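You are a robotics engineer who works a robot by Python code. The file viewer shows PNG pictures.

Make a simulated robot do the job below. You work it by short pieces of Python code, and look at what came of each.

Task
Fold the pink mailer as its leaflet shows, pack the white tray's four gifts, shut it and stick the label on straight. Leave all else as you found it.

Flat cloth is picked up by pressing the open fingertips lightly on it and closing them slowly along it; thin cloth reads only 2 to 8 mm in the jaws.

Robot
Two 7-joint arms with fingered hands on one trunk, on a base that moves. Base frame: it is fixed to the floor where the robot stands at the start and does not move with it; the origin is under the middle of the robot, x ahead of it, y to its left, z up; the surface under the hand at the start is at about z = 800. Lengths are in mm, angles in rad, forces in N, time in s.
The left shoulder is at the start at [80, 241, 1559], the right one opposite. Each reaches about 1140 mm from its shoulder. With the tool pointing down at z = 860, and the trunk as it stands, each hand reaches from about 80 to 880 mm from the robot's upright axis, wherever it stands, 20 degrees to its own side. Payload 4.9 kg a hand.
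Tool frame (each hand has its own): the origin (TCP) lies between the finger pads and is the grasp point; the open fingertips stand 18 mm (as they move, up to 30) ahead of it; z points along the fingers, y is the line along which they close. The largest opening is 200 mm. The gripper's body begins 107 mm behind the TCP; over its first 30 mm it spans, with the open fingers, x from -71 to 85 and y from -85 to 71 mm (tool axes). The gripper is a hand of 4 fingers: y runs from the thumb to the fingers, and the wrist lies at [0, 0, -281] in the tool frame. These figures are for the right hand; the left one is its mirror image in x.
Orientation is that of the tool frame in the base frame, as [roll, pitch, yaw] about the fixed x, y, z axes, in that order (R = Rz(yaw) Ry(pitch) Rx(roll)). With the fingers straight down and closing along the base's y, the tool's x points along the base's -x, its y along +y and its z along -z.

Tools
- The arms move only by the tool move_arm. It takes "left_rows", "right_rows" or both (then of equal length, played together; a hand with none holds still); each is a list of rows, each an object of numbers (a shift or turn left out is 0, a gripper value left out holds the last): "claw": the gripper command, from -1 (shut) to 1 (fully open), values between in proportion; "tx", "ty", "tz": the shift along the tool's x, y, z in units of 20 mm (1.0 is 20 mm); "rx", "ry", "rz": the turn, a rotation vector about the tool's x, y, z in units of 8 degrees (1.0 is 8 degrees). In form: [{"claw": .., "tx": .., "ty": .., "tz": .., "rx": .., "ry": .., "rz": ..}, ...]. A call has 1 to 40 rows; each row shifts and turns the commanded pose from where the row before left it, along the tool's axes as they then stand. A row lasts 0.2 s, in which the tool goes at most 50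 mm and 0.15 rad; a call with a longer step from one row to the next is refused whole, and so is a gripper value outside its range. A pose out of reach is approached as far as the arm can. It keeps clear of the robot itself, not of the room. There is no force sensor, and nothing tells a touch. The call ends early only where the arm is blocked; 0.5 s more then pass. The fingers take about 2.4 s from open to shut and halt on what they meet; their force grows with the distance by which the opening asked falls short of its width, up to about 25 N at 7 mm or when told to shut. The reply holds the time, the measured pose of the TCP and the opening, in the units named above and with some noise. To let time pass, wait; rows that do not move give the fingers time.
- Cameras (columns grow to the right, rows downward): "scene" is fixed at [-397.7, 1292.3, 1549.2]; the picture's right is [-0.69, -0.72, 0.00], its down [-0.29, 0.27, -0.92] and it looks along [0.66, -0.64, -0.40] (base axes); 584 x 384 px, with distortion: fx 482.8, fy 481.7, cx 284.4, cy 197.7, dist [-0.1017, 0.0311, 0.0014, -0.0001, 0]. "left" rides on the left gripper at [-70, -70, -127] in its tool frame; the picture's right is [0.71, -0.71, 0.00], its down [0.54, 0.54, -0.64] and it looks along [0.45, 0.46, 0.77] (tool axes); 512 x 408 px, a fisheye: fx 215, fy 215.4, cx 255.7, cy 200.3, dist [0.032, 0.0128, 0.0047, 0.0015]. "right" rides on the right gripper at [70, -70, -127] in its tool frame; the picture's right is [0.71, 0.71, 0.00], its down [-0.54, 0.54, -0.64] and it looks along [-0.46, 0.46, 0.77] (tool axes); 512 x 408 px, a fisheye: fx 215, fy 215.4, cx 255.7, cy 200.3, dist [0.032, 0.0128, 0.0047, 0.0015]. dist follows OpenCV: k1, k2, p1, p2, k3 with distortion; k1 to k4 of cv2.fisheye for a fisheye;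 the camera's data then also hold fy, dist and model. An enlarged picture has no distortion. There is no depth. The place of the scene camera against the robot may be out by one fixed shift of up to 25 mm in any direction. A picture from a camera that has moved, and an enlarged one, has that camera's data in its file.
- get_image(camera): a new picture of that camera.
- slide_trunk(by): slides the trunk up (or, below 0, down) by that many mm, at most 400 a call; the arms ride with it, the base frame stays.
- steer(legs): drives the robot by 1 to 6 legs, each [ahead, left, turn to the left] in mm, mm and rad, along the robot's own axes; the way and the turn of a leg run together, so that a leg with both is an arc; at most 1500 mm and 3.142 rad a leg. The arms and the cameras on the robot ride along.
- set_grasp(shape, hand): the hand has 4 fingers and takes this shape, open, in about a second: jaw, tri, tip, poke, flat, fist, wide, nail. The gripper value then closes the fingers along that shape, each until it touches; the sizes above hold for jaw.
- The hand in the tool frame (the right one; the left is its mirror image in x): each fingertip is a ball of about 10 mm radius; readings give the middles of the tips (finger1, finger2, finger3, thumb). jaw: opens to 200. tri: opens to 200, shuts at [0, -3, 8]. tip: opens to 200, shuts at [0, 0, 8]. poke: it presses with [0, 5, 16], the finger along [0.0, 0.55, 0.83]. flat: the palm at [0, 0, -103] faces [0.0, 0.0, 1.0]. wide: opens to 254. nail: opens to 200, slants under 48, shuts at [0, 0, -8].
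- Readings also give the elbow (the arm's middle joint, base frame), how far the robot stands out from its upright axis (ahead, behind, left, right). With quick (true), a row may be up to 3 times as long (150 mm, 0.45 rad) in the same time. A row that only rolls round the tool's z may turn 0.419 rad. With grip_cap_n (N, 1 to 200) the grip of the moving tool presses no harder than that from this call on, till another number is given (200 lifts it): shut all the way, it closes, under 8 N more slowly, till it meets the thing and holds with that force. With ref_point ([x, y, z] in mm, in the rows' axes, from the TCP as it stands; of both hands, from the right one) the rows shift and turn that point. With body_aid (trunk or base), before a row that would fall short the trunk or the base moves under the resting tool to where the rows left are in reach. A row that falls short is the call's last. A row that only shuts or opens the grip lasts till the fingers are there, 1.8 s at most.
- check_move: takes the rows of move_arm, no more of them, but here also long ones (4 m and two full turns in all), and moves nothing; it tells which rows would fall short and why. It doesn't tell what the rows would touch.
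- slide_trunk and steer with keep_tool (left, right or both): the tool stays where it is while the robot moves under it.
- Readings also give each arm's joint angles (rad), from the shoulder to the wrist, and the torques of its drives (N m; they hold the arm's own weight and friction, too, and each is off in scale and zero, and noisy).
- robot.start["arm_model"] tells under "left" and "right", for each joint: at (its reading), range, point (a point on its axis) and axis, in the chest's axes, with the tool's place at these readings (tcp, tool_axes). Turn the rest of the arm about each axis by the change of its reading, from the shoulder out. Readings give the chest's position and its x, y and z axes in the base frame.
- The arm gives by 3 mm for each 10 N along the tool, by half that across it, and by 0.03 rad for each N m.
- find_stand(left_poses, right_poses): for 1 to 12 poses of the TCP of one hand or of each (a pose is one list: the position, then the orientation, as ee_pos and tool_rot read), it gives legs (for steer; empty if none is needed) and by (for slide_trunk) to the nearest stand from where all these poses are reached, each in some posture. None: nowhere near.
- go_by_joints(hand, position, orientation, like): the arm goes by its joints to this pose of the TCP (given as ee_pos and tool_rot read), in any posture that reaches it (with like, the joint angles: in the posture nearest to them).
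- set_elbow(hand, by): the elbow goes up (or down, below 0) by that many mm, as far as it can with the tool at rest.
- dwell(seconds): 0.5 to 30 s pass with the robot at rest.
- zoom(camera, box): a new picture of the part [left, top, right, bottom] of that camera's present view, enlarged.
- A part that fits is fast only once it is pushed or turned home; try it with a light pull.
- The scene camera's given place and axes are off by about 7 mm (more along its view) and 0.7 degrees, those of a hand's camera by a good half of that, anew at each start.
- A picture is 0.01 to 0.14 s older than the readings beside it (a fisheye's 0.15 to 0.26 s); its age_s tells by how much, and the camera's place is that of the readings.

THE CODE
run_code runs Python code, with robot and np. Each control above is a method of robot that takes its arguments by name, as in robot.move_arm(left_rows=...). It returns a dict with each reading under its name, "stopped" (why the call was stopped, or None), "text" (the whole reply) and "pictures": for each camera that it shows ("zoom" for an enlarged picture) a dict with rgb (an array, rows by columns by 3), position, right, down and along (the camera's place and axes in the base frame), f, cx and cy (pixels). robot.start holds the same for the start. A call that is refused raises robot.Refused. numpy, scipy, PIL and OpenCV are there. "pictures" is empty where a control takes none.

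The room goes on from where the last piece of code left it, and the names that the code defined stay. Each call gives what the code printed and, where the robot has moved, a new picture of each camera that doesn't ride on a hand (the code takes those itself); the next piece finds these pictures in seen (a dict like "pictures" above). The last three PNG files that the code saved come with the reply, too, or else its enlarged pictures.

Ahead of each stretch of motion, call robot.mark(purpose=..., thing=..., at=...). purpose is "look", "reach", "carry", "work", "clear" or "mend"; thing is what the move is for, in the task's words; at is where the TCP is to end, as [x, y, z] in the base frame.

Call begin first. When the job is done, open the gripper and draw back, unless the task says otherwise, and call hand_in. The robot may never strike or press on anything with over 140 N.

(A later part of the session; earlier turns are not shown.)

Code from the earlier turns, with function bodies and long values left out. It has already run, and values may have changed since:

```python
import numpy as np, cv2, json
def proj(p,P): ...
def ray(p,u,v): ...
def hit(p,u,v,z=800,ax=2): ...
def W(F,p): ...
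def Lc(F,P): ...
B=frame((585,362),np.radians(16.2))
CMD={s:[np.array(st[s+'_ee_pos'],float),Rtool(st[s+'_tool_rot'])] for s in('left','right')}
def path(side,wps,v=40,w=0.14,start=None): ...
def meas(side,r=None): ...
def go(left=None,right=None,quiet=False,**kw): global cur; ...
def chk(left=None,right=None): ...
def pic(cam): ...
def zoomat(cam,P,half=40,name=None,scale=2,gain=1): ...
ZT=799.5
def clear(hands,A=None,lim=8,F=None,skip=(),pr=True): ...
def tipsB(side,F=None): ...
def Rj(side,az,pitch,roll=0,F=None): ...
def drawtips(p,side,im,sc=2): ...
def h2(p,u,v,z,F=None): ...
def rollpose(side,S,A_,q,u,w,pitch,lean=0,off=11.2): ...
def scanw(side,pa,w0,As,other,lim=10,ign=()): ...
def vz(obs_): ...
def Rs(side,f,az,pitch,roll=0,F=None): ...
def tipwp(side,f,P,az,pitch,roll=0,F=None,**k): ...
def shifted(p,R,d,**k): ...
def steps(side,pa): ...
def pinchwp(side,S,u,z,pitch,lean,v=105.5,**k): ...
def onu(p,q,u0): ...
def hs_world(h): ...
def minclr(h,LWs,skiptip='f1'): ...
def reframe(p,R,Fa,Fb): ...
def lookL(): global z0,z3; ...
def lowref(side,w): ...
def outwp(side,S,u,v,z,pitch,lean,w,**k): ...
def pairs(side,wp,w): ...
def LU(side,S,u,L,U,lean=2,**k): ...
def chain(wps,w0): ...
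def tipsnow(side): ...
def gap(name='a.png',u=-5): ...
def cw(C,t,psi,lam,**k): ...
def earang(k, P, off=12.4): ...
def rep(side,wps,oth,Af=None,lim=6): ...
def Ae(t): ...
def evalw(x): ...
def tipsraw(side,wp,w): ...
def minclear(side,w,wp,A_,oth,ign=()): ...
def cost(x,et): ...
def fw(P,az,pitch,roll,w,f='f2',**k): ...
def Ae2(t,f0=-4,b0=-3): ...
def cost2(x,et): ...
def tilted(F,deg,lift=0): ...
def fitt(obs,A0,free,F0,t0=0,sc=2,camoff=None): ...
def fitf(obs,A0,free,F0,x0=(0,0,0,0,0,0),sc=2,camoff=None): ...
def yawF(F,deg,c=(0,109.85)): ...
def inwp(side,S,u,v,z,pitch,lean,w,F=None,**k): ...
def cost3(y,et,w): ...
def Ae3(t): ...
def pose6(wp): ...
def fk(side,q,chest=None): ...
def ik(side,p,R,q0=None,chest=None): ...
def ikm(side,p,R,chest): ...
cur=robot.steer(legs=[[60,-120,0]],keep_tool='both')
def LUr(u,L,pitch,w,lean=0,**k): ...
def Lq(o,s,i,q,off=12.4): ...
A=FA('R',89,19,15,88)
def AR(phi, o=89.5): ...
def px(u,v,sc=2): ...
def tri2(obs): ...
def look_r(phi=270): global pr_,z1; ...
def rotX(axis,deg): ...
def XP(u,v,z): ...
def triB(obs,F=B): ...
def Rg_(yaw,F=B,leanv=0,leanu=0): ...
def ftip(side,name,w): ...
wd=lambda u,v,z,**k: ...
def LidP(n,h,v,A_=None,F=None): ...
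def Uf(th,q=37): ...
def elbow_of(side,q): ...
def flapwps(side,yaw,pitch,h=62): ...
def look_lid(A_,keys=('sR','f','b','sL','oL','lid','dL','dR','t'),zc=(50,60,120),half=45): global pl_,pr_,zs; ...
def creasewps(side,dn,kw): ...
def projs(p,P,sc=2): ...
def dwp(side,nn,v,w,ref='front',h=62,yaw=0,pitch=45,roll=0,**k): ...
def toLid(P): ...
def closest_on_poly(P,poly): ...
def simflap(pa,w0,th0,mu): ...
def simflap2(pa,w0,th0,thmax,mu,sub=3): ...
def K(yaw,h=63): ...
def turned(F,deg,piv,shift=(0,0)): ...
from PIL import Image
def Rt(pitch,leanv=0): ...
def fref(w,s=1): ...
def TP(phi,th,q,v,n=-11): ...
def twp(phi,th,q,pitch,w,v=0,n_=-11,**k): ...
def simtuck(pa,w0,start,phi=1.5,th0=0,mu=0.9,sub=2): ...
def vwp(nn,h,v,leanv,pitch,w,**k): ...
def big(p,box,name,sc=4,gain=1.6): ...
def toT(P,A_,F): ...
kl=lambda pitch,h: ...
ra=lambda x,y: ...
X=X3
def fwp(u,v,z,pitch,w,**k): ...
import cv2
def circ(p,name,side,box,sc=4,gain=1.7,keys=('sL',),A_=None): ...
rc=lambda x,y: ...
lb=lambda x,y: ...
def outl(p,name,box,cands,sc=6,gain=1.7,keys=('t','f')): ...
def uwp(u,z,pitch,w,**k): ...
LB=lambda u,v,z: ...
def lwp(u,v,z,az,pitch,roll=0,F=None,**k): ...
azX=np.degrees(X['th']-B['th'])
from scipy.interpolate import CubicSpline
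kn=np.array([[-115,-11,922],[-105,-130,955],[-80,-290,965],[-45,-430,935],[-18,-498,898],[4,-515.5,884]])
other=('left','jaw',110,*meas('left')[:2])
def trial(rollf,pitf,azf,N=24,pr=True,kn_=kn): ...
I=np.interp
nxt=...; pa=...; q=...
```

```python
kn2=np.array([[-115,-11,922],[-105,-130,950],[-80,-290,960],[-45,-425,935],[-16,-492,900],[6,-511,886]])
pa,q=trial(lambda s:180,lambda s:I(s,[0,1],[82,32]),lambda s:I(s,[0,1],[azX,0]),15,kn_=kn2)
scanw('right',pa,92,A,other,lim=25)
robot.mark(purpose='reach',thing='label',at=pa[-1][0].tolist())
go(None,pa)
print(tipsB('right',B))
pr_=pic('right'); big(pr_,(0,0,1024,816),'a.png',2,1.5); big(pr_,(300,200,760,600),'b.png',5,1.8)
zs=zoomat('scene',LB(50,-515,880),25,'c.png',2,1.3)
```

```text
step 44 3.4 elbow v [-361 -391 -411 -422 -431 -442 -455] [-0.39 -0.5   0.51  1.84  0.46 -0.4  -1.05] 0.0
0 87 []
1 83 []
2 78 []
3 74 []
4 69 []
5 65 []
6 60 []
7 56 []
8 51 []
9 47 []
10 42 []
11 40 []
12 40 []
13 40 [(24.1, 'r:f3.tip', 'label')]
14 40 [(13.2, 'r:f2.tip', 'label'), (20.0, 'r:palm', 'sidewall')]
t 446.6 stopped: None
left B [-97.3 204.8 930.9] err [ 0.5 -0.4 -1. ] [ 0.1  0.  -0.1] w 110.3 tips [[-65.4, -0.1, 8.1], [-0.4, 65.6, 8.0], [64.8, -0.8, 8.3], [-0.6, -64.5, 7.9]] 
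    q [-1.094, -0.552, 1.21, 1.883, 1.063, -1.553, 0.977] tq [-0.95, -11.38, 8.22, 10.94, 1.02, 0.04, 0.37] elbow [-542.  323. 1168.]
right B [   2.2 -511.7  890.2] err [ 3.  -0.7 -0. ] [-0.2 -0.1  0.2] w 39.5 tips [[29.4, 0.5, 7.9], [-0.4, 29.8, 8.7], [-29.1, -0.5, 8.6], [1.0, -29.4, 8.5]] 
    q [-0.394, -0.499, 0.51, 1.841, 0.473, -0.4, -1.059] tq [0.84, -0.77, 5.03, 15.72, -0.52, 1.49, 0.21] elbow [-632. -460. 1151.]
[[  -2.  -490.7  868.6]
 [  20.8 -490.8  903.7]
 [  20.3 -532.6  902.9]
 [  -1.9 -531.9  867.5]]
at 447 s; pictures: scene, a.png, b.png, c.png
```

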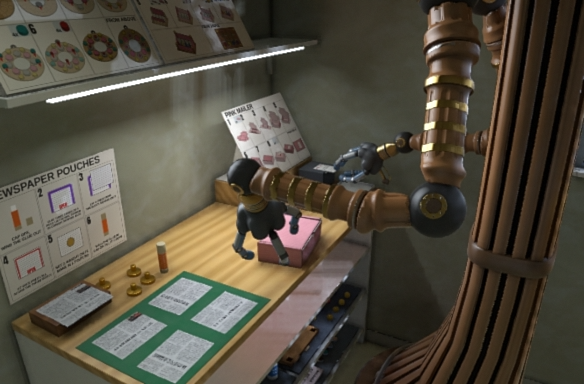

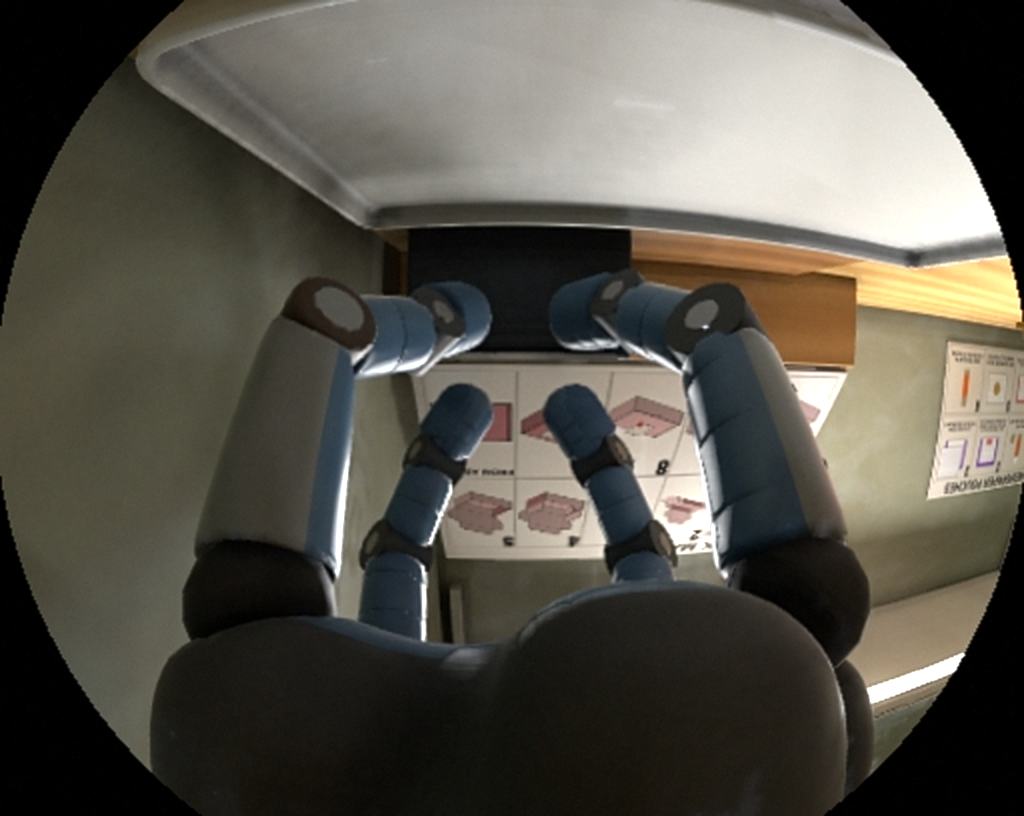

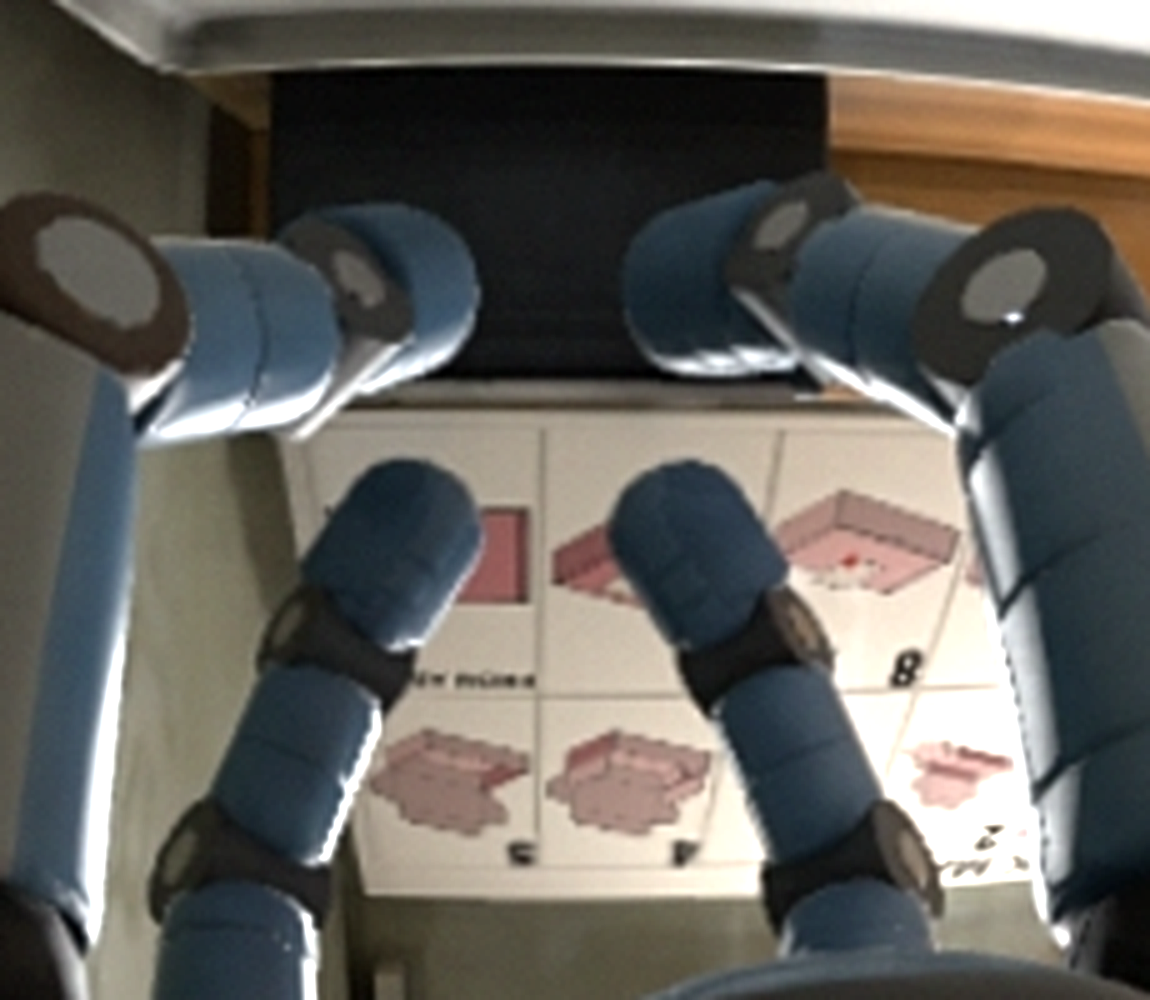

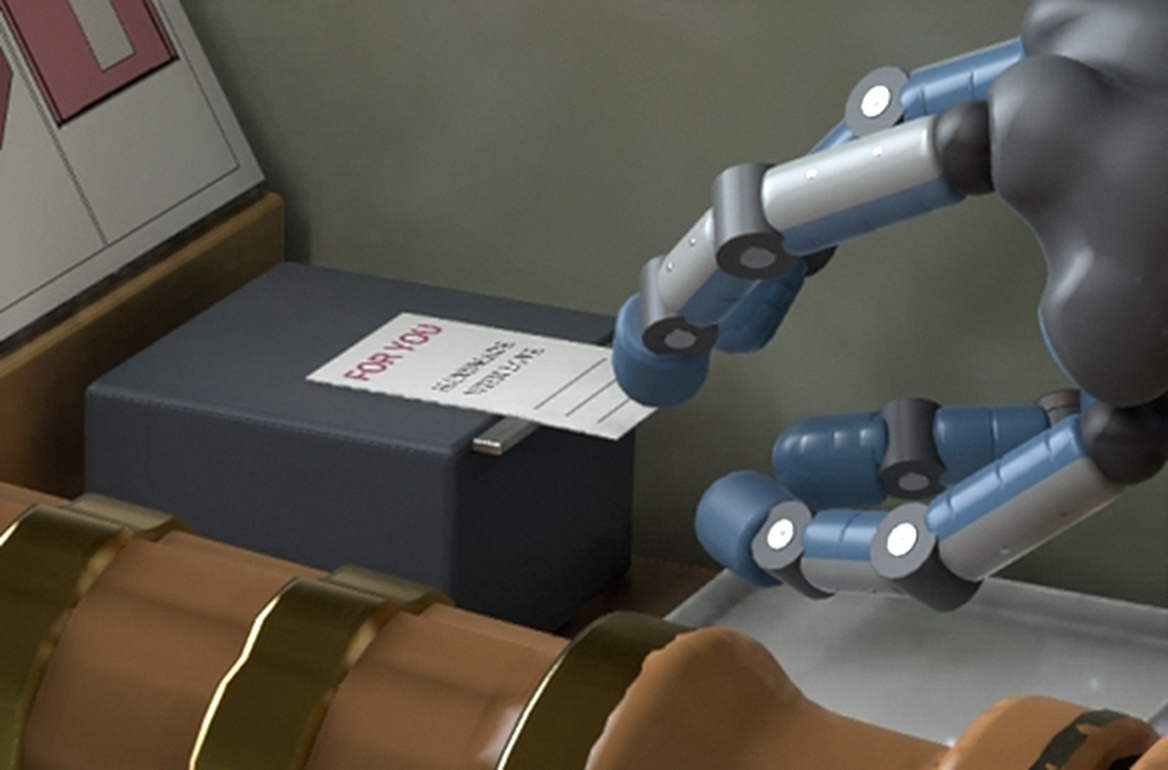

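```python
z1=zoomat('right',LB(30,-515,881),42,'a.png',2,1.8)
z2=robot.zoom(camera='scene',box=[262,128,312,168])['pictures']['zoom']; im=Image.fromarray(z2['rgb']); im.resize((im.width*2,im.height*2),Image.LANCZOS).save('b.png'); print(im.size,z1['rgb'].shape)
```

```text
(584, 385) (512, 512, 3)
at 447 s; pictures: a.png, b.png
```

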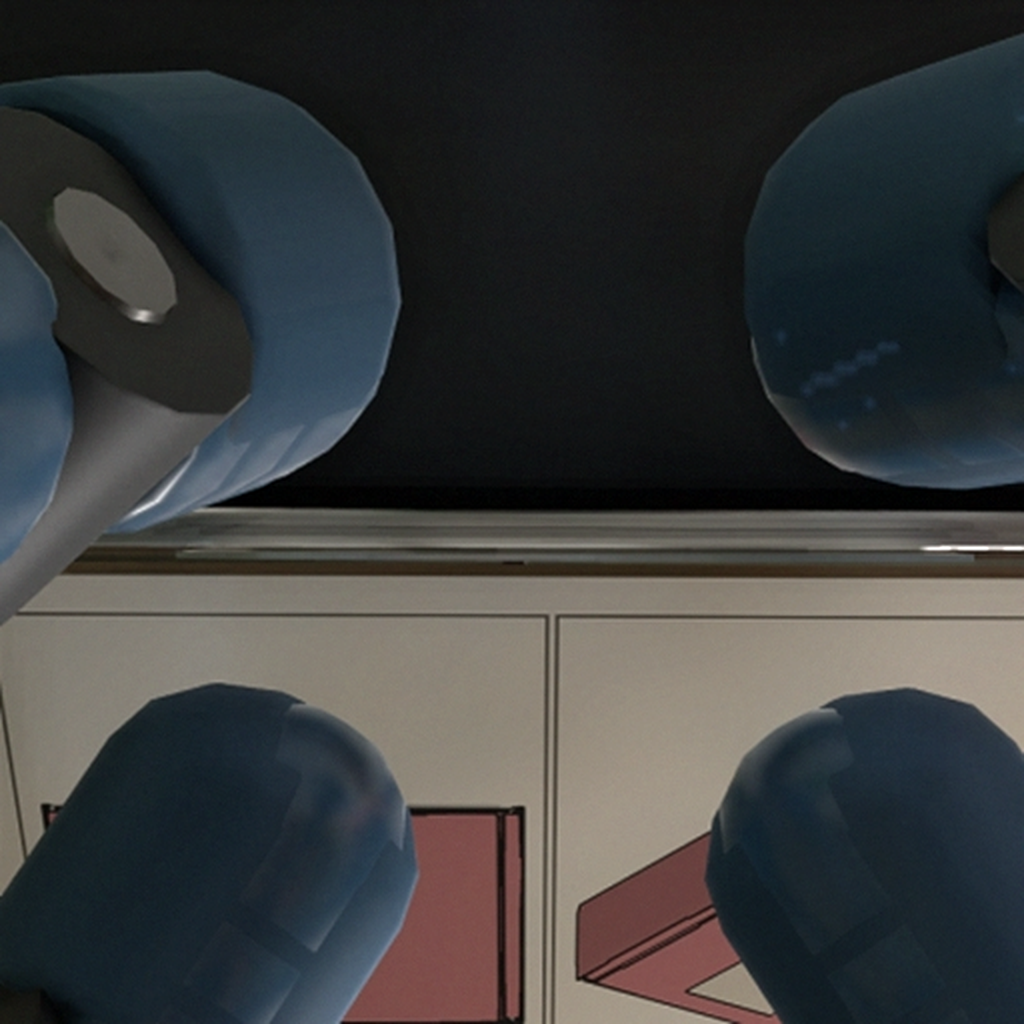

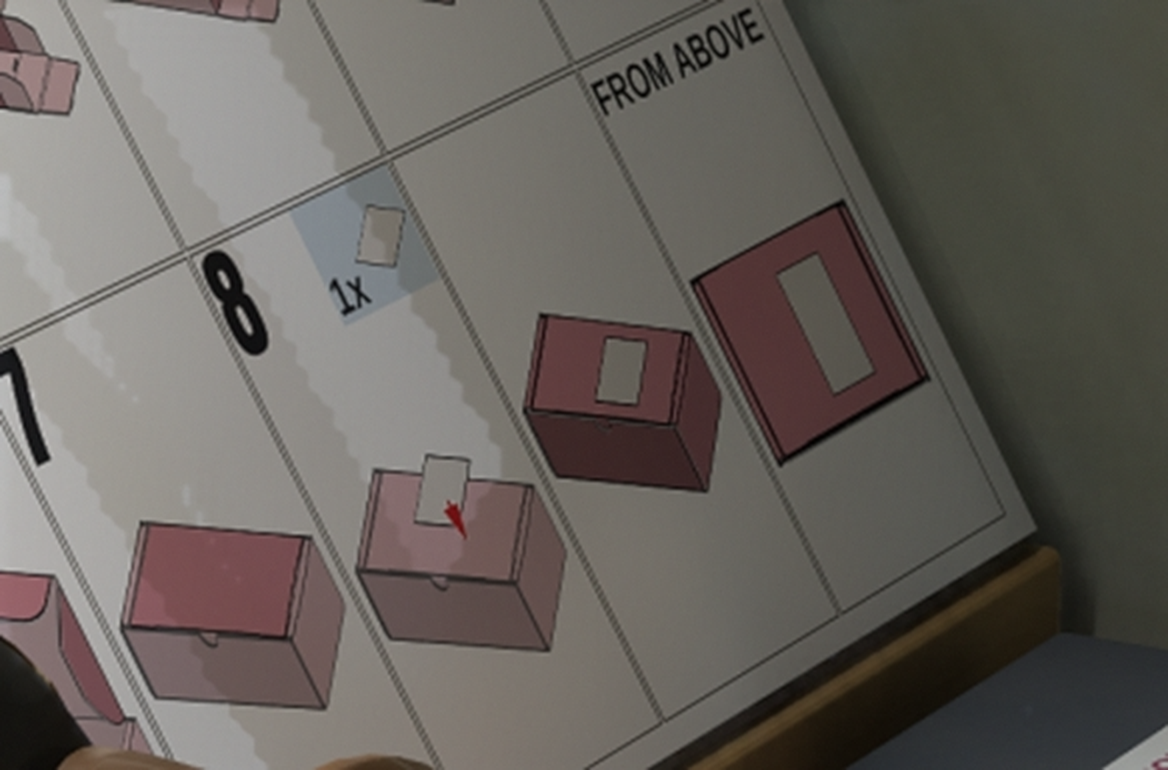

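```python
H_=cv2.getPerspectiveTransform(np.float32([[692,281],[843,201],[930,379],[780,465]]),np.float32([[109.85,68],[-109.85,68],[-109.85,-68],[109.85,-68]]))
c4=cv2.perspectiveTransform(np.float32([[[777,273],[817,251],[875,373],[835,396]]]),H_)[0]; print(c4.round(1),c4.mean(0).round(1))
# label corners, scene zoom (c.png earlier) with the fingertips as reference
for t in W(B,tipsB('right',B)): print((np.ravel(proj(zs,t))*2+.5).round())
for nm,xy in (('near-left',(616,439)),('far-left',(306,379)),('far-right',(403,313)),('bar',(502,447))):
    print(nm,Lc(B,hit(zs,*px(*xy),881.5)).round(1))
def atu(p,xy,u):
    d=B['R'].T@ray(p,*px(*xy)); o=Lc(B,p['position']); return (o+d*(u-o[0])/d[0]).round(1)
print(atu(z1,(150,561),30),atu(z1,(973,561),30),atu(z1,(560,562),30),atu(z1,(560,550),54),atu(z1,(560,511),58),Lc(B,z1['position']))
print(atu(z1,(300,290),-2),atu(z1,(310,790),20.5),atu(z1,(820,795),20.5))
```

```text
[[  8.5  45.7]
 [-50.4  46. ]
 [-48.9 -46. ]
 [ 10.1 -46.2]] [-20.2  -0.1]
[737. 498.]
[661. 356.]
[728. 313.]
[799. 454.]
near-left [  29.5 -483.7  881.5]
far-left [ 120.8 -486.6  881.5]
far-right [ 121.6 -547.1  881.5]
bar [  52.9 -464.1  881.5]
[  30.  -542.5  883.5] [  30.  -480.5  883.3] [  30.  -511.6  883.5] [  54.  -511.2  883.8] [  58.  -511.1  880.6] [-160.3836238  -514.91530262  873.27101896]
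[  -2.  -528.3  865.1] [  20.5 -529.8  899.5] [  20.5 -492.8  899.8]
at 447 s; pictures: none, as the robot has not moved
```

```python
pa=path('right',[lwp(28,-511,883.5,0,32,180,n=1),lwp(44,-511,883.3,0,32,180,n=2)])
robot.mark(purpose='reach',thing='label',at=pa[-1][0].tolist())
go(None,pa); t=tipsB('right',B); print(t, t.mean(0))
ok=abs(t.mean(0)[0]-46)<2.5 and abs(t.mean(0)[2]-883.3)<2
if ok:
    go(None,path('right',[dict(g=0,n=1)]),grip_cap_n=12)
    print(tipsB('right',B))
z1=zoomat('right',LB(40,-515,881),50,'a.png',2,1.8)
zs=zoomat('scene',LB(50,-515,880),25,'c.png',2,1.3)
```

```text
t 447.6 stopped: None
left B [-97.5 204.9 931. ] err [ 0.3 -0.2 -0.9] [ 0.1  0.  -0.1] w 110.3 tips [[-65.4, -0.1, 8.1], [-0.4, 65.6, 8.0], [64.8, -0.8, 8.3], [-0.6, -64.5, 7.9]] 
    q [-1.093, -0.552, 1.21, 1.885, 1.063, -1.553, 0.977] tq [-1.5, -11.04, 8.63, 10.46, 1.05, -0.04, 0.39] elbow [-539.  326. 1170.]
right B [  37.9 -511.2  888.5] err [ 0.7 -0.2  1. ] [-0.2 -0.1  0.2] w 39.5 tips [[29.4, 0.5, 7.9], [-0.4, 29.8, 8.7], [-29.1, -0.5, 8.6], [1.0, -29.4, 8.5]] 
    q [-0.436, -0.417, 0.564, 1.785, 0.471, -0.429, -1.082] tq [1.17, 1.31, 4.79, 16.22, -0.6, 1.4, 0.19] elbow [-603. -458. 1134.]
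[[  33.7 -490.1  866.9]
 [  56.5 -490.3  902. ]
 [  56.  -532.   901.2]
 [  33.8 -531.3  865.8]] [  45.    -510.925  883.975]
t 449.1 stopped: None
left B [-97.3 204.8 930.9] err [ 0.5 -0.4 -1. ] [ 0.   0.1 -0.1] w 110.3 tips [[-65.4, -0.1, 8.1], [-0.4, 65.6, 8.0], [64.8, -0.8, 8.3], [-0.6, -64.5, 7.9]] 
    q [-1.093, -0.552, 1.21, 1.883, 1.063, -1.553, 0.977] tq [-0.75, -11.98, 8.48, 11.24, 1.01, 0.03, 0.37] elbow [-541.  325. 1174.]
right B [  37.8 -511.   888.5] err [ 0.6 -0.   1. ] [-0.2 -0.1  0.2] w 3.4 tips [[10.3, 1.2, 9.9], [-1.3, 19.6, 8.3], [-20.2, 1.1, 8.4], [0.1, -9.8, 9.6]] 
    q [-0.435, -0.419, 0.562, 1.785, 0.471, -0.429, -1.08] tq [0.8, 0.3, 4.63, 15.58, -0.59, 1.21, 0.15] elbow [-603. -458. 1134.]
[[  42.8 -502.9  877.8]
 [  52.6 -498.   896.6]
 [  53.  -524.5  896.9]
 [  42.3 -517.9  877.5]]
at 449 s; pictures: scene, a.png, c.png
```

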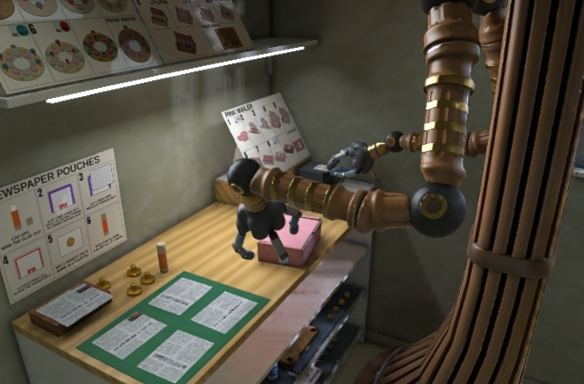

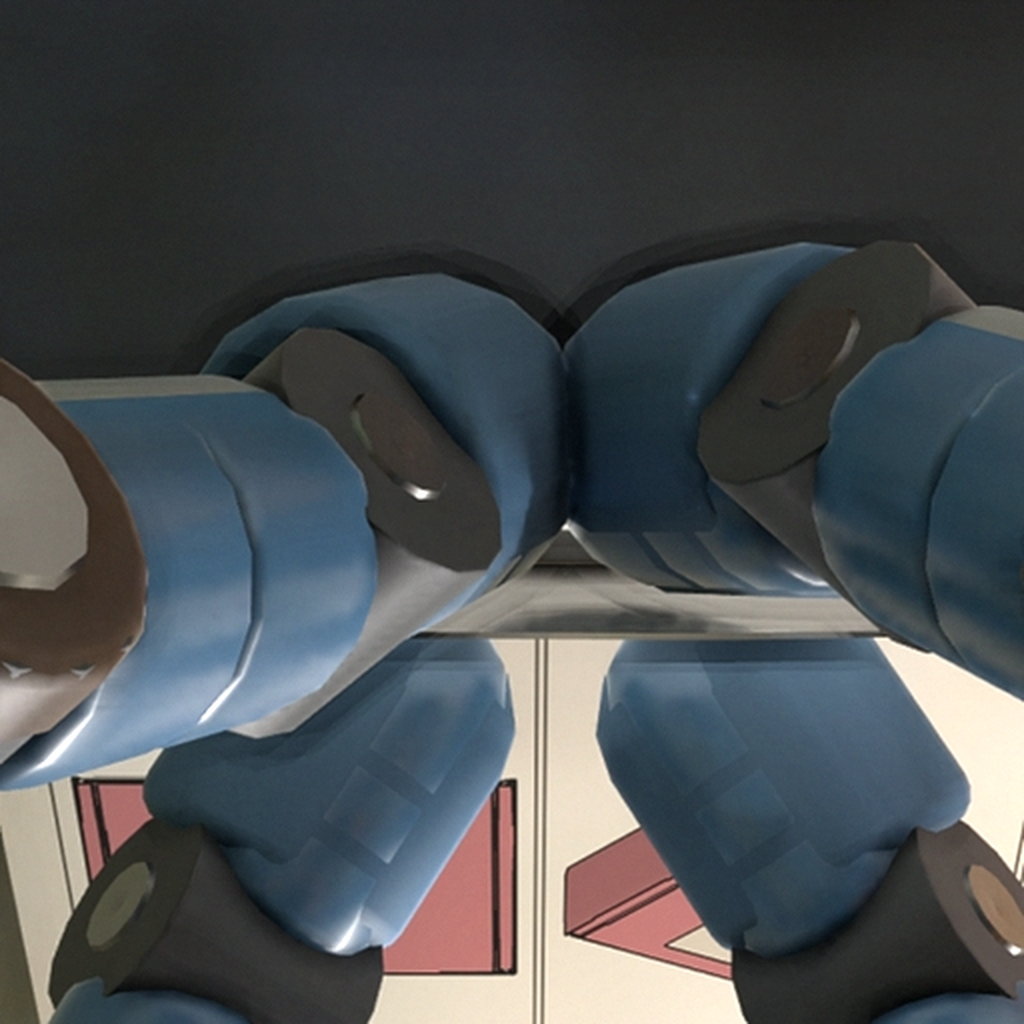

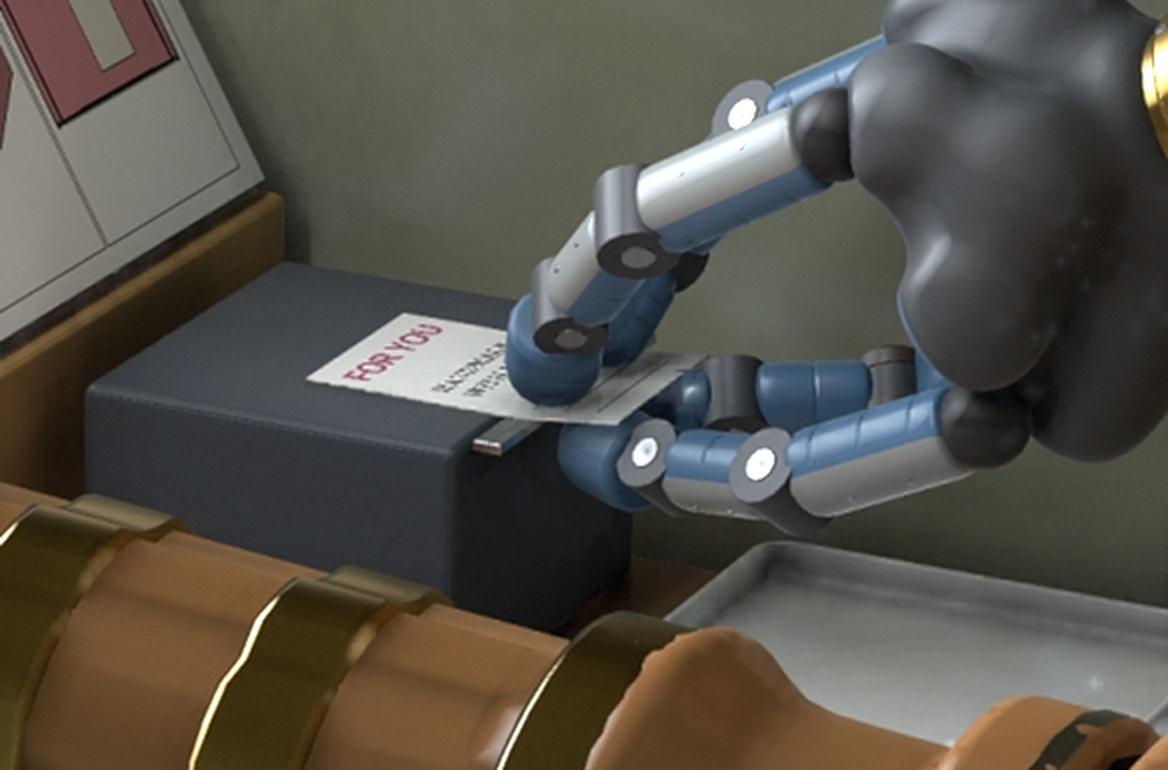

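```python
p0,R0=CMD['right']
pa=path('right',[dict(p=p0+B['R']@np.array([-0.7,0,6.]),n=3,g=0),dict(n=2)])
robot.mark(purpose='carry',thing='label',at=pa[-1][0].tolist())
go(None,pa); print(tipsB('right',B))
z1=zoomat('right',LB(40,-515,885),50,'a.png',2,1.8)
zs=zoomat('scene',LB(50,-515,880),25,'c.png',2,1.3)
```

```text
t 450.4 stopped: None
left B [-97.4 204.8 931. ] err [ 0.4 -0.4 -0.9] [ 0.1  0.  -0.1] w 110.3 tips [[-65.4, -0.1, 8.1], [-0.4, 65.6, 8.0], [64.8, -0.8, 8.3], [-0.6, -64.5, 7.9]] 
    q [-1.094, -0.552, 1.21, 1.883, 1.063, -1.553, 0.977] tq [-1.61, -11.05, 8.49, 10.68, 1.04, 0.01, 0.37] elbow [-541.  325. 1174.]
right B [  36.7 -510.7  893.8] err [0.2 0.3 0.3] [-0.1  0.1  0. ] w 6.5 tips [[9.6, 2.6, 8.0], [-1.5, 13.1, 5.7], [-13.0, 1.2, 4.7], [0.1, -8.1, 6.9]] 
    q [-0.428, -0.422, 0.559, 1.803, 0.464, -0.443, -1.073] tq [0.22, 1.2, 5.25, 16.47, -0.42, 1.65, 0.19] elbow [-602. -453. 1135.]
[[  40.8 -502.1  885.3]
 [  47.  -502.5  899.5]
 [  46.  -519.   899.8]
 [  39.4 -516.4  885.2]]
at 450 s; pictures: scene, a.png, c.png
```

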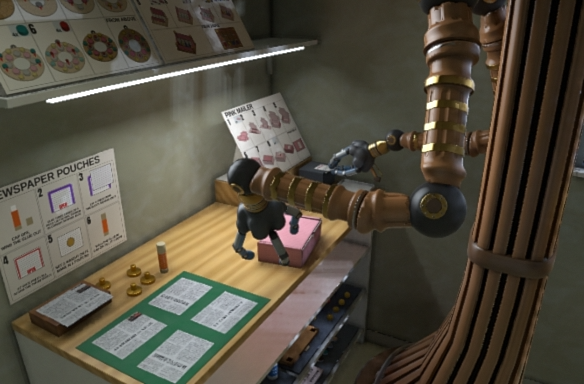

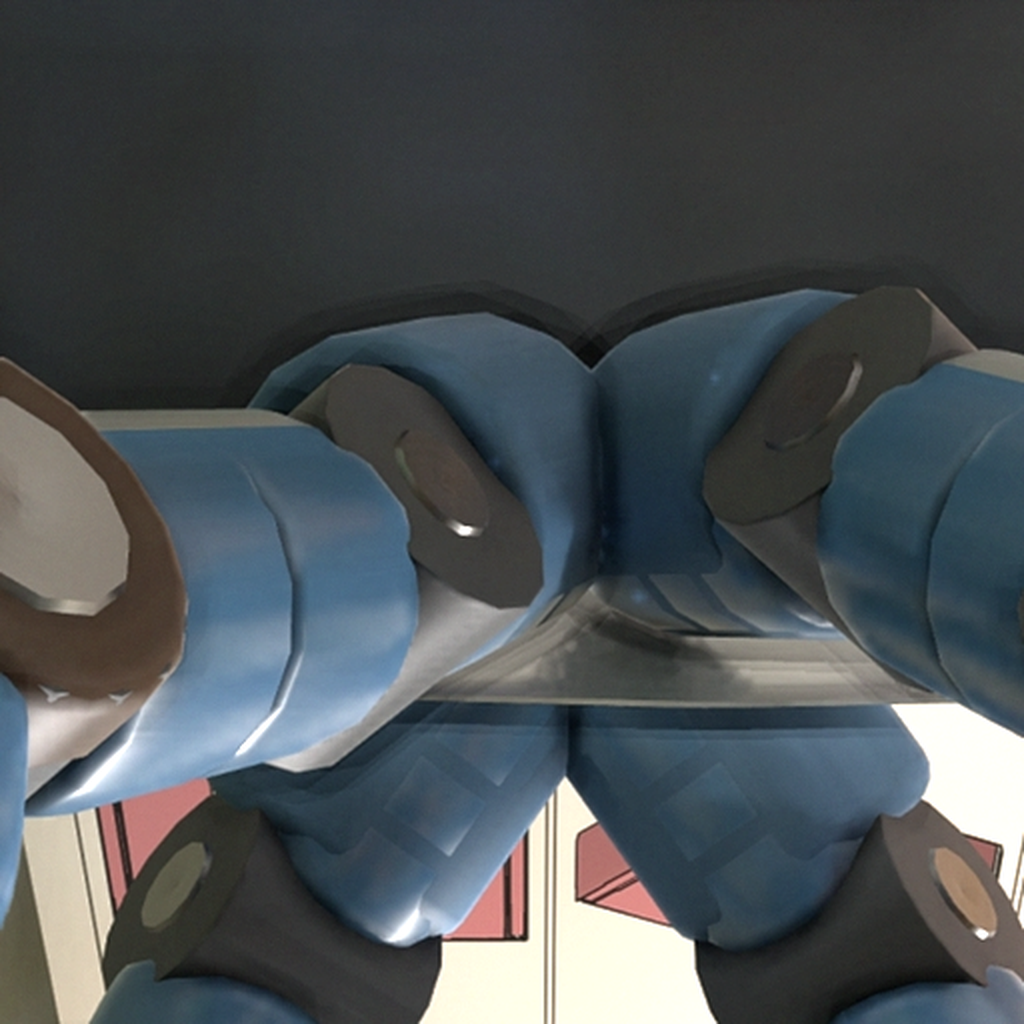

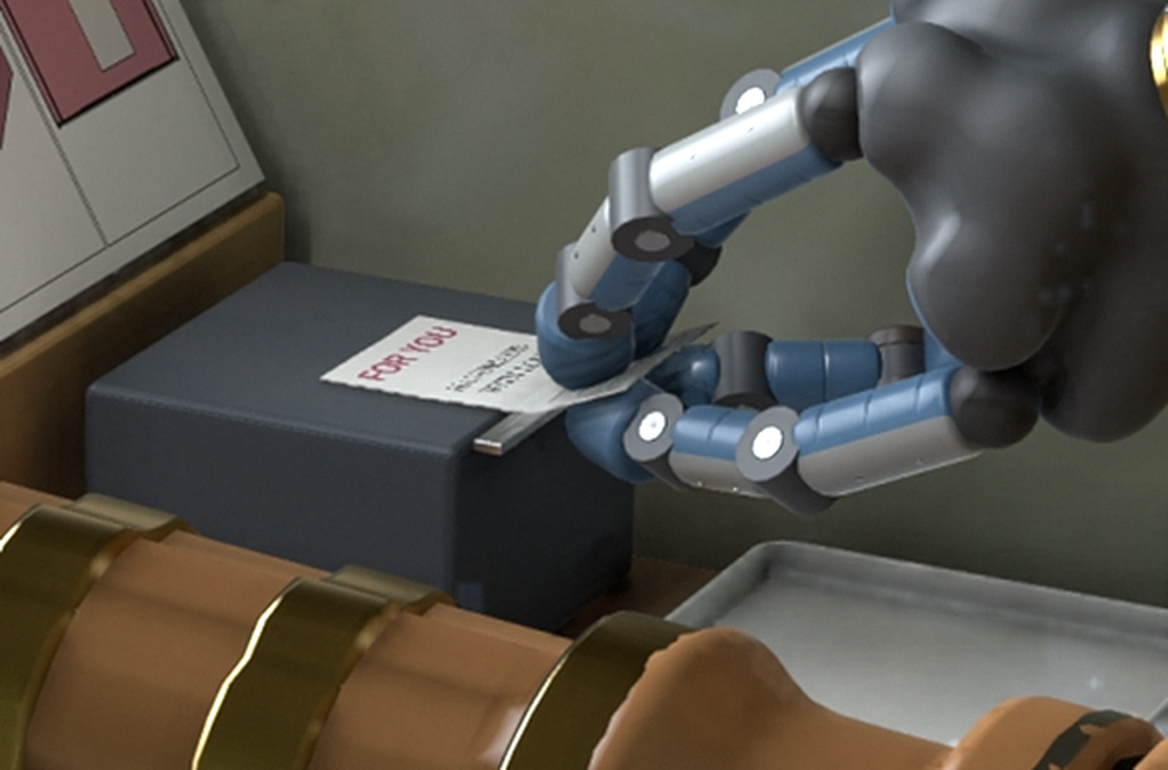

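```python
p0,R0=CMD['right']
pa=path('right',[dict(p=p0+B['R']@np.array([1,0,18.]),n=2),dict(p=p0+B['R']@np.array([-4,4,62.]),n=2)])
robot.mark(purpose='carry',thing='label',at=pa[-1][0].tolist())
go(None,pa); print(tipsB('right',B))
pr_=pic('right'); big(pr_,(300,150,760,550),'a.png',5,1.8)
zs=zoomat('scene',LB(60,-511,925),25,'c.png',2,1.3)
```

```text
t 451.5 stopped: None
left B [-97.5 205.  930.9] err [ 0.4 -0.1 -1. ] [ 0.   0.1 -0.1] w 110.3 tips [[-65.4, -0.1, 8.1], [-0.4, 65.6, 8.0], [64.8, -0.8, 8.3], [-0.6, -64.5, 7.9]] 
    q [-1.094, -0.552, 1.21, 1.883, 1.063, -1.553, 0.977] tq [-1.45, -11.13, 8.54, 10.73, 1.09, 0.08, 0.36] elbow [-541.  325. 1174.]
right B [  34.3 -506.8  954.6] err [ 1.8  0.2 -0.9] [-0.1  0.1  0.1] w 6.4 tips [[9.6, 2.6, 8.0], [-1.5, 13.1, 5.7], [-13.0, 1.2, 4.7], [0.1, -8.1, 6.9]] 
    q [-0.375, -0.445, 0.539, 1.972, 0.408, -0.583, -1.007] tq [0.31, 1.53, 5.09, 17.08, -0.45, 1.54, 0.1] elbow [-613. -451. 1137.]
[[  38.4 -498.2  946.1]
 [  44.6 -498.6  960.3]
 [  43.6 -515.1  960.6]
 [  37.  -512.5  946. ]]
at 452 s; pictures: scene, a.png, c.png
```

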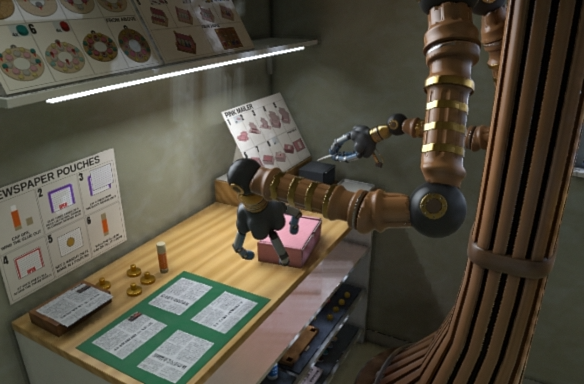

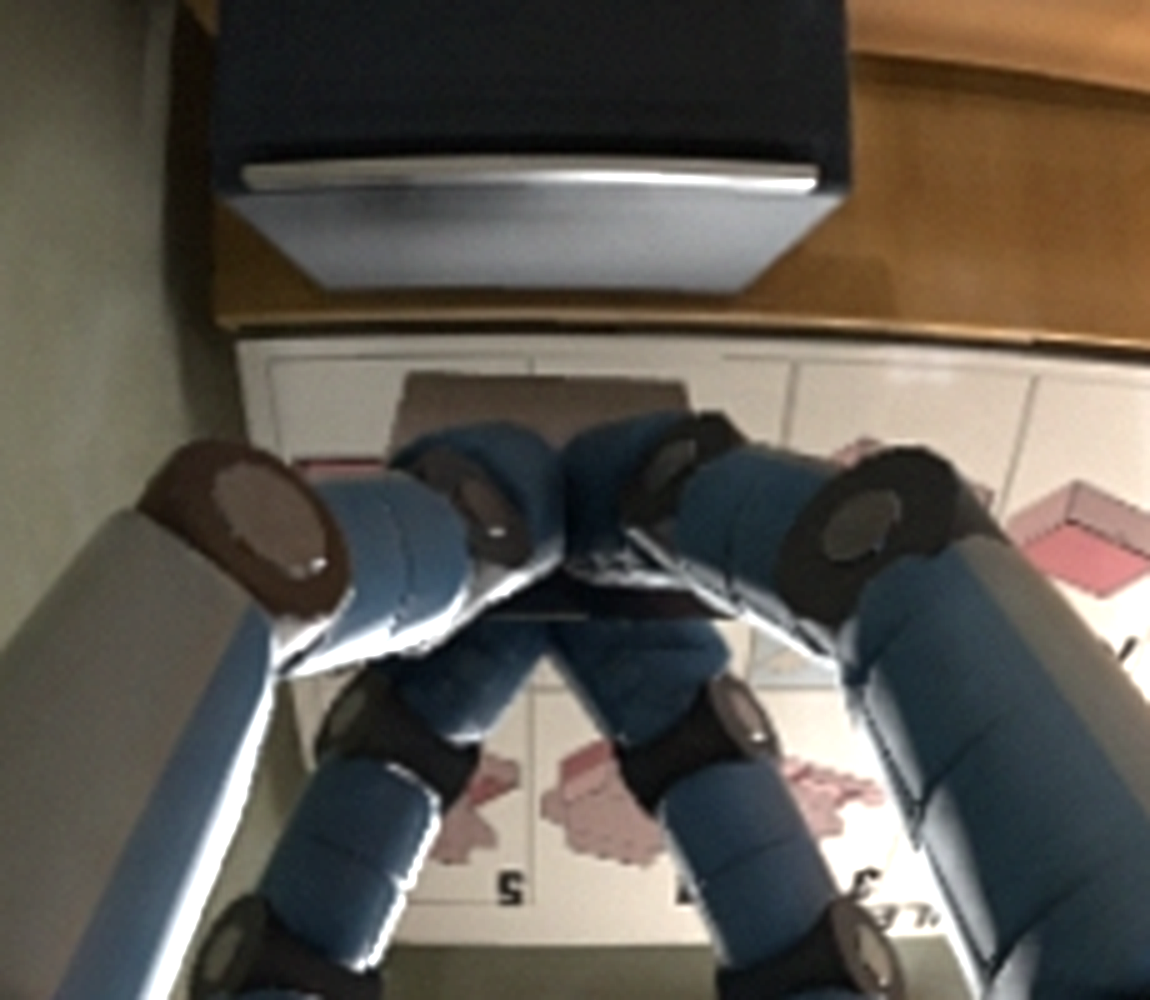

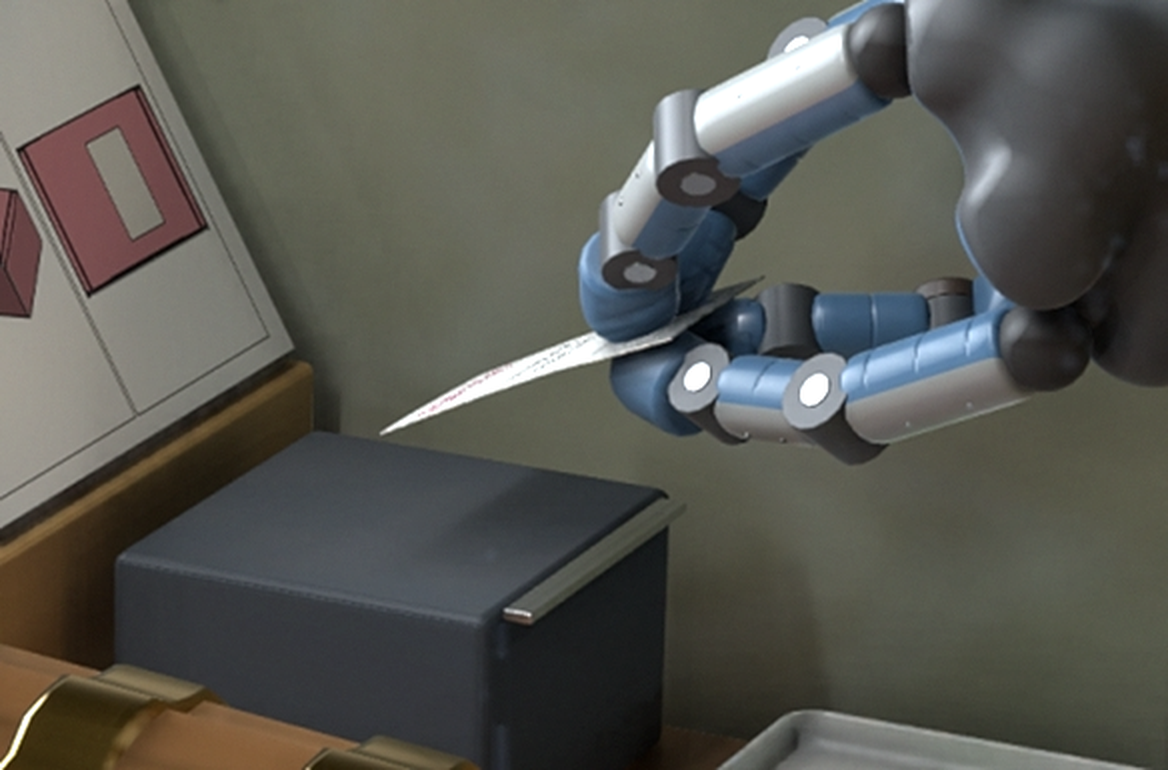

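```python
z1=zoomat('right',LB(85,-508,925),42,'a.png',2,2.0)
pR,RR=meas('right')[:2]
for t in W(B,tipsB('right',B)): print((np.ravel(proj(zs,t))*2+.5).round())
ra=lambda x,y:(300+x*.4,150+y*.4)
print(triB([(pr_,ra(686,381)),(zs,(380,434))],B))
rp=lwp(-19,-20,ZT+92,0,32,180,F=X); right=('right','jaw',6,rp['p'],rp['R'])
def lpw(u,v,z,az,pitch,w,tip,**k):
    R=Rj('left',az,pitch); r=lowref('left',w) if tip=='low' else ftip('left',tip,w); return dict(p=XP(u,v,z)-R@r,R=R,ref=r,**k)
for az,pit,w,tip in ((-90,55,6,'low'),(-105,55,6,'low'),(-120,55,6,'low'),(-135,55,6,'low'),(-90,75,190,'th'),(-90,70,190,'th'),(-75,75,190,'th')):
    wp=lpw(38,-20,77.5,az,pit,w,tip); q,e=ik('left',wp['p'],wp['R'])
    print(az,pit,w,tip,q.round(2),round(e,1),elbow_of('left',q),clear([('left','jaw',w,wp['p'],wp['R']),right],A,lim=12,pr=False))
```

```text
[646. 351.]
[626. 294.]
[656. 277.]
[674. 337.]
(array([ 104. , -477.6,  918.3]), [0.5, 0.5])
-90 55 6 low [-1.36 -0.18  1.28  1.73  0.76 -1.49  1.08] 0.0 [-452.  186. 1117.] [(2.2, 'l:f2.tip', 'lid'), (8.9, 'r:f1.tip', 'lid'), (10.3, 'r:f1.mid', 'f'), (10.6, 'r:th.mid', 't'), (13.3, 'th.mid', 'f3.tip')]
-105 55 6 low [-0.89  0.1   1.07  1.62  0.52 -1.81  0.63] 0.0 [-406.   80. 1116.] [(2.2, 'l:f2.tip', 'lid'), (8.9, 'r:f1.tip', 'lid'), (10.3, 'r:f1.mid', 'f'), (10.6, 'r:th.mid', 't'), (11.9, 'th.mid', 'f3.tip')]
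-120 55 6 low [-0.68  0.21  0.91  1.52  0.38 -1.95  0.35] 0.0 [-363.   59. 1127.] [(2.2, 'l:f2.tip', 'lid'), (8.9, 'r:f1.tip', 'lid'), (10.3, 'r:f1.mid', 'f'), (10.6, 'r:th.mid', 't'), (12.0, 'th.mid', 'f2.tip')]
-135 55 6 low [ 0.14  0.23 -0.14  1.41  0.57 -1.96  0.31] 0.2 [-335.  123. 1133.] [(2.2, 'l:f2.tip', 'lid'), (8.9, 'r:f1.tip', 'lid'), (10.3, 'r:f1.mid', 'f'), (10.6, 'r:th.mid', 't'), (12.1, 'th.mid', 'f2.tip')]
-90 75 190 th [-1.82 -0.37  1.57  1.65  0.61 -1.48  1.25] 22.0 [-396.  258. 1143.] [(2.2, 'l:th.tip', 'lid'), (3.6, 'l:f3.tip', 'oL'), (6.8, 'l:f3.tip', 'eBL'), (8.9, 'r:f1.tip', 'lid'), (9.6, 'l:f3.dist', 'sL'), (9.9, 'l:f3.tip', 'iL'), (10.3, 'r:f1.mid', 'f'), (10.6, 'r:th.mid', 't'), (30.5, 'th.mid', 'f2.tip')]
-90 70 190 th [-1.82 -0.4   1.57  1.6   0.72 -1.42  1.22] 15.9 [-393.  269. 1148.] [(-0.3, 'l:f3.tip', 'oL'), (2.2, 'l:th.tip', 'lid'), (2.9, 'l:f3.tip', 'eBL'), (6.0, 'l:f3.tip', 'iL'), (8.9, 'l:f3.mid', 'sL'), (8.9, 'r:f1.tip', 'lid'), (10.3, 'r:f1.mid', 'f'), (10.6, 'r:th.mid', 't'), (30.3, 'th.mid', 'f2.tip')]
-75 75 190 th [-1.74 -0.4   1.47  1.69  0.59 -1.46  1.54] 0.0 [-406.  269. 1146.] [(-1.3, 'l:f3.tip', 'oL'), (2.2, 'l:th.tip', 'lid'), (3.4, 'l:f3.tip', 'eBL'), (4.1, 'l:f3.tip', 'eFL'), (4.4, 'l:f3.mid', 'sL'), (5.0, 'l:f3.tip', 'iL'), (8.9, 'r:f1.tip', 'lid'), (10.3, 'r:f1.mid', 'f'), (10.6, 'r:th.mid', 't'), (29.1, 'th.mid', 'f2.tip')]
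at 452 s; pictures: a.png
```

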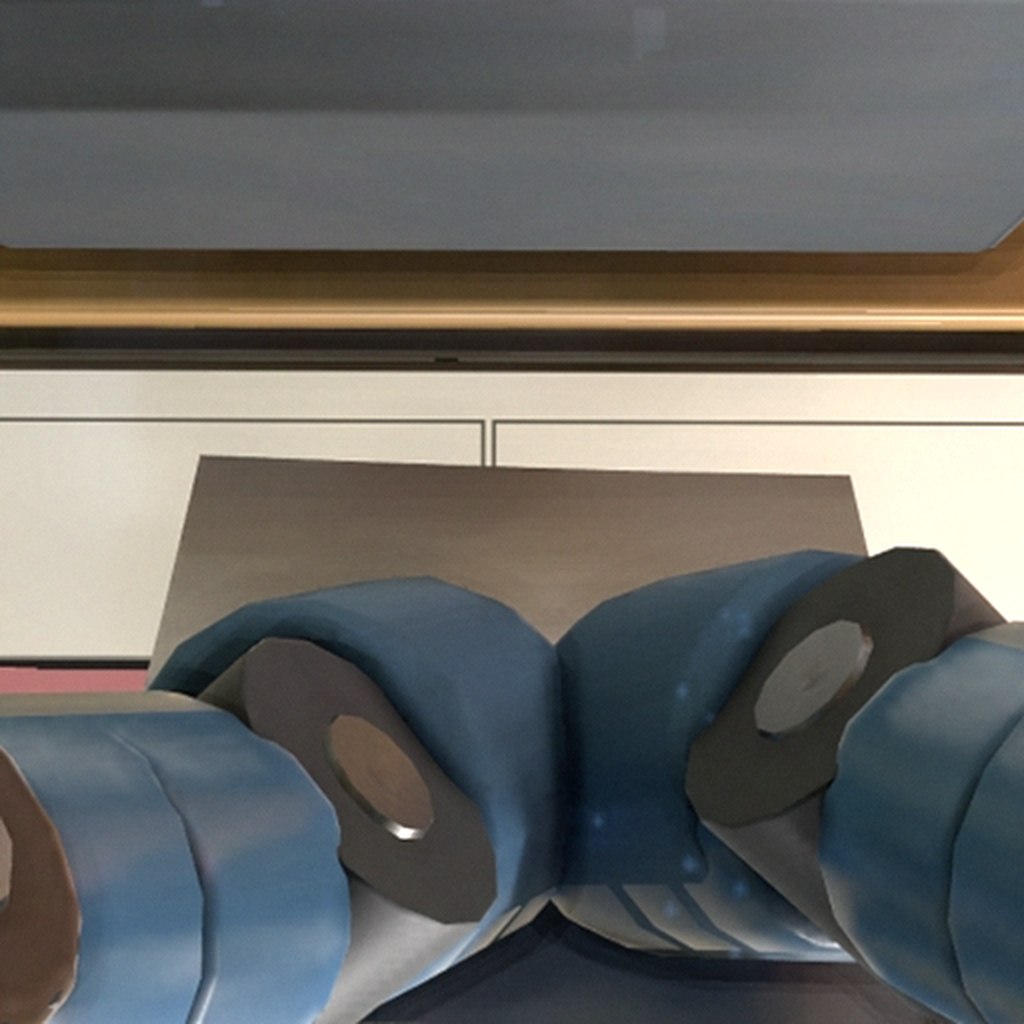

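```python
def atv(p,xy,v):
    d=B['R'].T@ray(p,*px(*xy)); o=Lc(B,p['position']); return (o+d*(v-o[1])/d[1])
FLc,FRc=atu(z1,(849,476),104),atu(z1,(201,456),104); print(FLc,FRc,np.linalg.norm(FLc-FRc))
print(atv(zs,(670,343),-477).round(1),atv(zs,(765,276),-538).round(1),atv(zs,(380,434),-477.5).round(1))
far_t=RR.T@(W(B,(FLc+FRc)/2)-pR); print(far_t)
def pwp(u,v,z,yaw=0,pitch=32,rl=0,**k):
    R=rotX([1,0,0],rl)@Rj('right',yaw,pitch,180,X); return dict(p=XP(u,v,z)-R@far_t,R=R,ref=far_t,**k)
hov=pwp(46,-20,65.5+18,0,32,-1.5)
end=Lc(B,hov['p']+hov['R']@np.array([0,0,8.])); print(end)
kn3=np.array([Lc(B,CMD['right'][0]+CMD['right'][1]@np.array([0,0,8.])),[10,-430,968],[-35,-270,975],[-62,-120,962],[end[0]-2,end[1]-18,end[2]+14],end])
cs=CubicSpline([0,.18,.45,.72,.9,1],kn3); N=16
wps=[lwp(*cs(i/N),azX*min(1,i/N*1.3),I(i/N,[0,.3,.65,1],[32,44,44,32]),180,n=1) for i in range(1,N)]+[dict(hov,n=1)]
pa=path('right',wps); print(steps('right',pa))
q=np.array(cur['right_joint angles']); E=[]
for p_,R_,g in pa:
    q,e=ik('right',p_,R_,q); E.append(elbow_of('right',q)[1])
print(E,q.round(2)); print([round((p_+R_@far_t)[2]-ZT) for p_,R_,g in pa])
lh=lpw(36,48,112,-90,55,6,'low')
pl=path('left',[dict(n=6),dict(lh,n=10,g=6,g0=110)])
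for i in (5,10,12,14,15):
    w=110 if pl[i][2] is None else (pl[i][2]+1)*100
    print(i,clear([('left','jaw',w,*pl[i][:2]),('right','jaw',6,*pa[i][:2])],A,lim=15,pr=False))
chk(pl,pa)
```

```text
[ 104.  -477.4  918. ] [ 104.  -537.   916.5] 59.61887285080122
[  22.4 -477.   956.7] [  22.8 -538.   957.5] [ 104.  -477.5  918.9]
[-4.13362625  3.55042584 78.91402054]
[-63.84989717 -14.26141604 915.94878933]
[(25, np.float64(2.6)), (30, np.float64(2.6)), (34, np.float64(2.6)), (37, np.float64(2.6)), (39, np.float64(2.2)), (39, np.float64(0.9)), (39, np.float64(0.9)), (37, np.float64(0.9)), (36, np.float64(0.9)), (35, np.float64(0.9)), (35, np.float64(1.5)), (36, np.float64(2.3)), (35, np.float64(2.2)), (31, np.float64(2.1)), (23, np.float64(2.1)), (11, np.float64(2.6))]
[np.float64(-445.0), np.float64(-441.0), np.float64(-437.0), np.float64(-433.0), np.float64(-429.0), np.float64(-427.0), np.float64(-424.0), np.float64(-420.0), np.float64(-416.0), np.float64(-412.0), np.float64(-407.0), np.float64(-403.0), np.float64(-396.0), np.float64(-389.0), np.float64(-384.0), np.float64(-381.0)] [-0.37 -0.26 -0.54  1.77 -0.96 -0.87  0.23]
[123, 126, 128, 128, 129, 130, 130, 130, 129, 126, 122, 116, 107, 97, 89, 84]
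5 []
10 []
12 []
14 [(25.7, 'th.prox', 'f2.prox')]
15 [(19.0, 'th.prox', 'f2.prox')]
every row is in reach
left fingertips at the last pose, as now bent (base frame): [[606.0, 394.0, 942.0], [572.0, 462.0, 889.0], [490.0, 420.0, 889.0], [524.0, 353.0, 942.0]]
right fingertips at the last pose, as now bent (base frame): [[521.0, 336.0, 910.0], [526.0, 339.0, 924.0], [534.0, 324.0, 925.0], [527.0, 323.0, 910.0]]
at 452 s; pictures: scene
```

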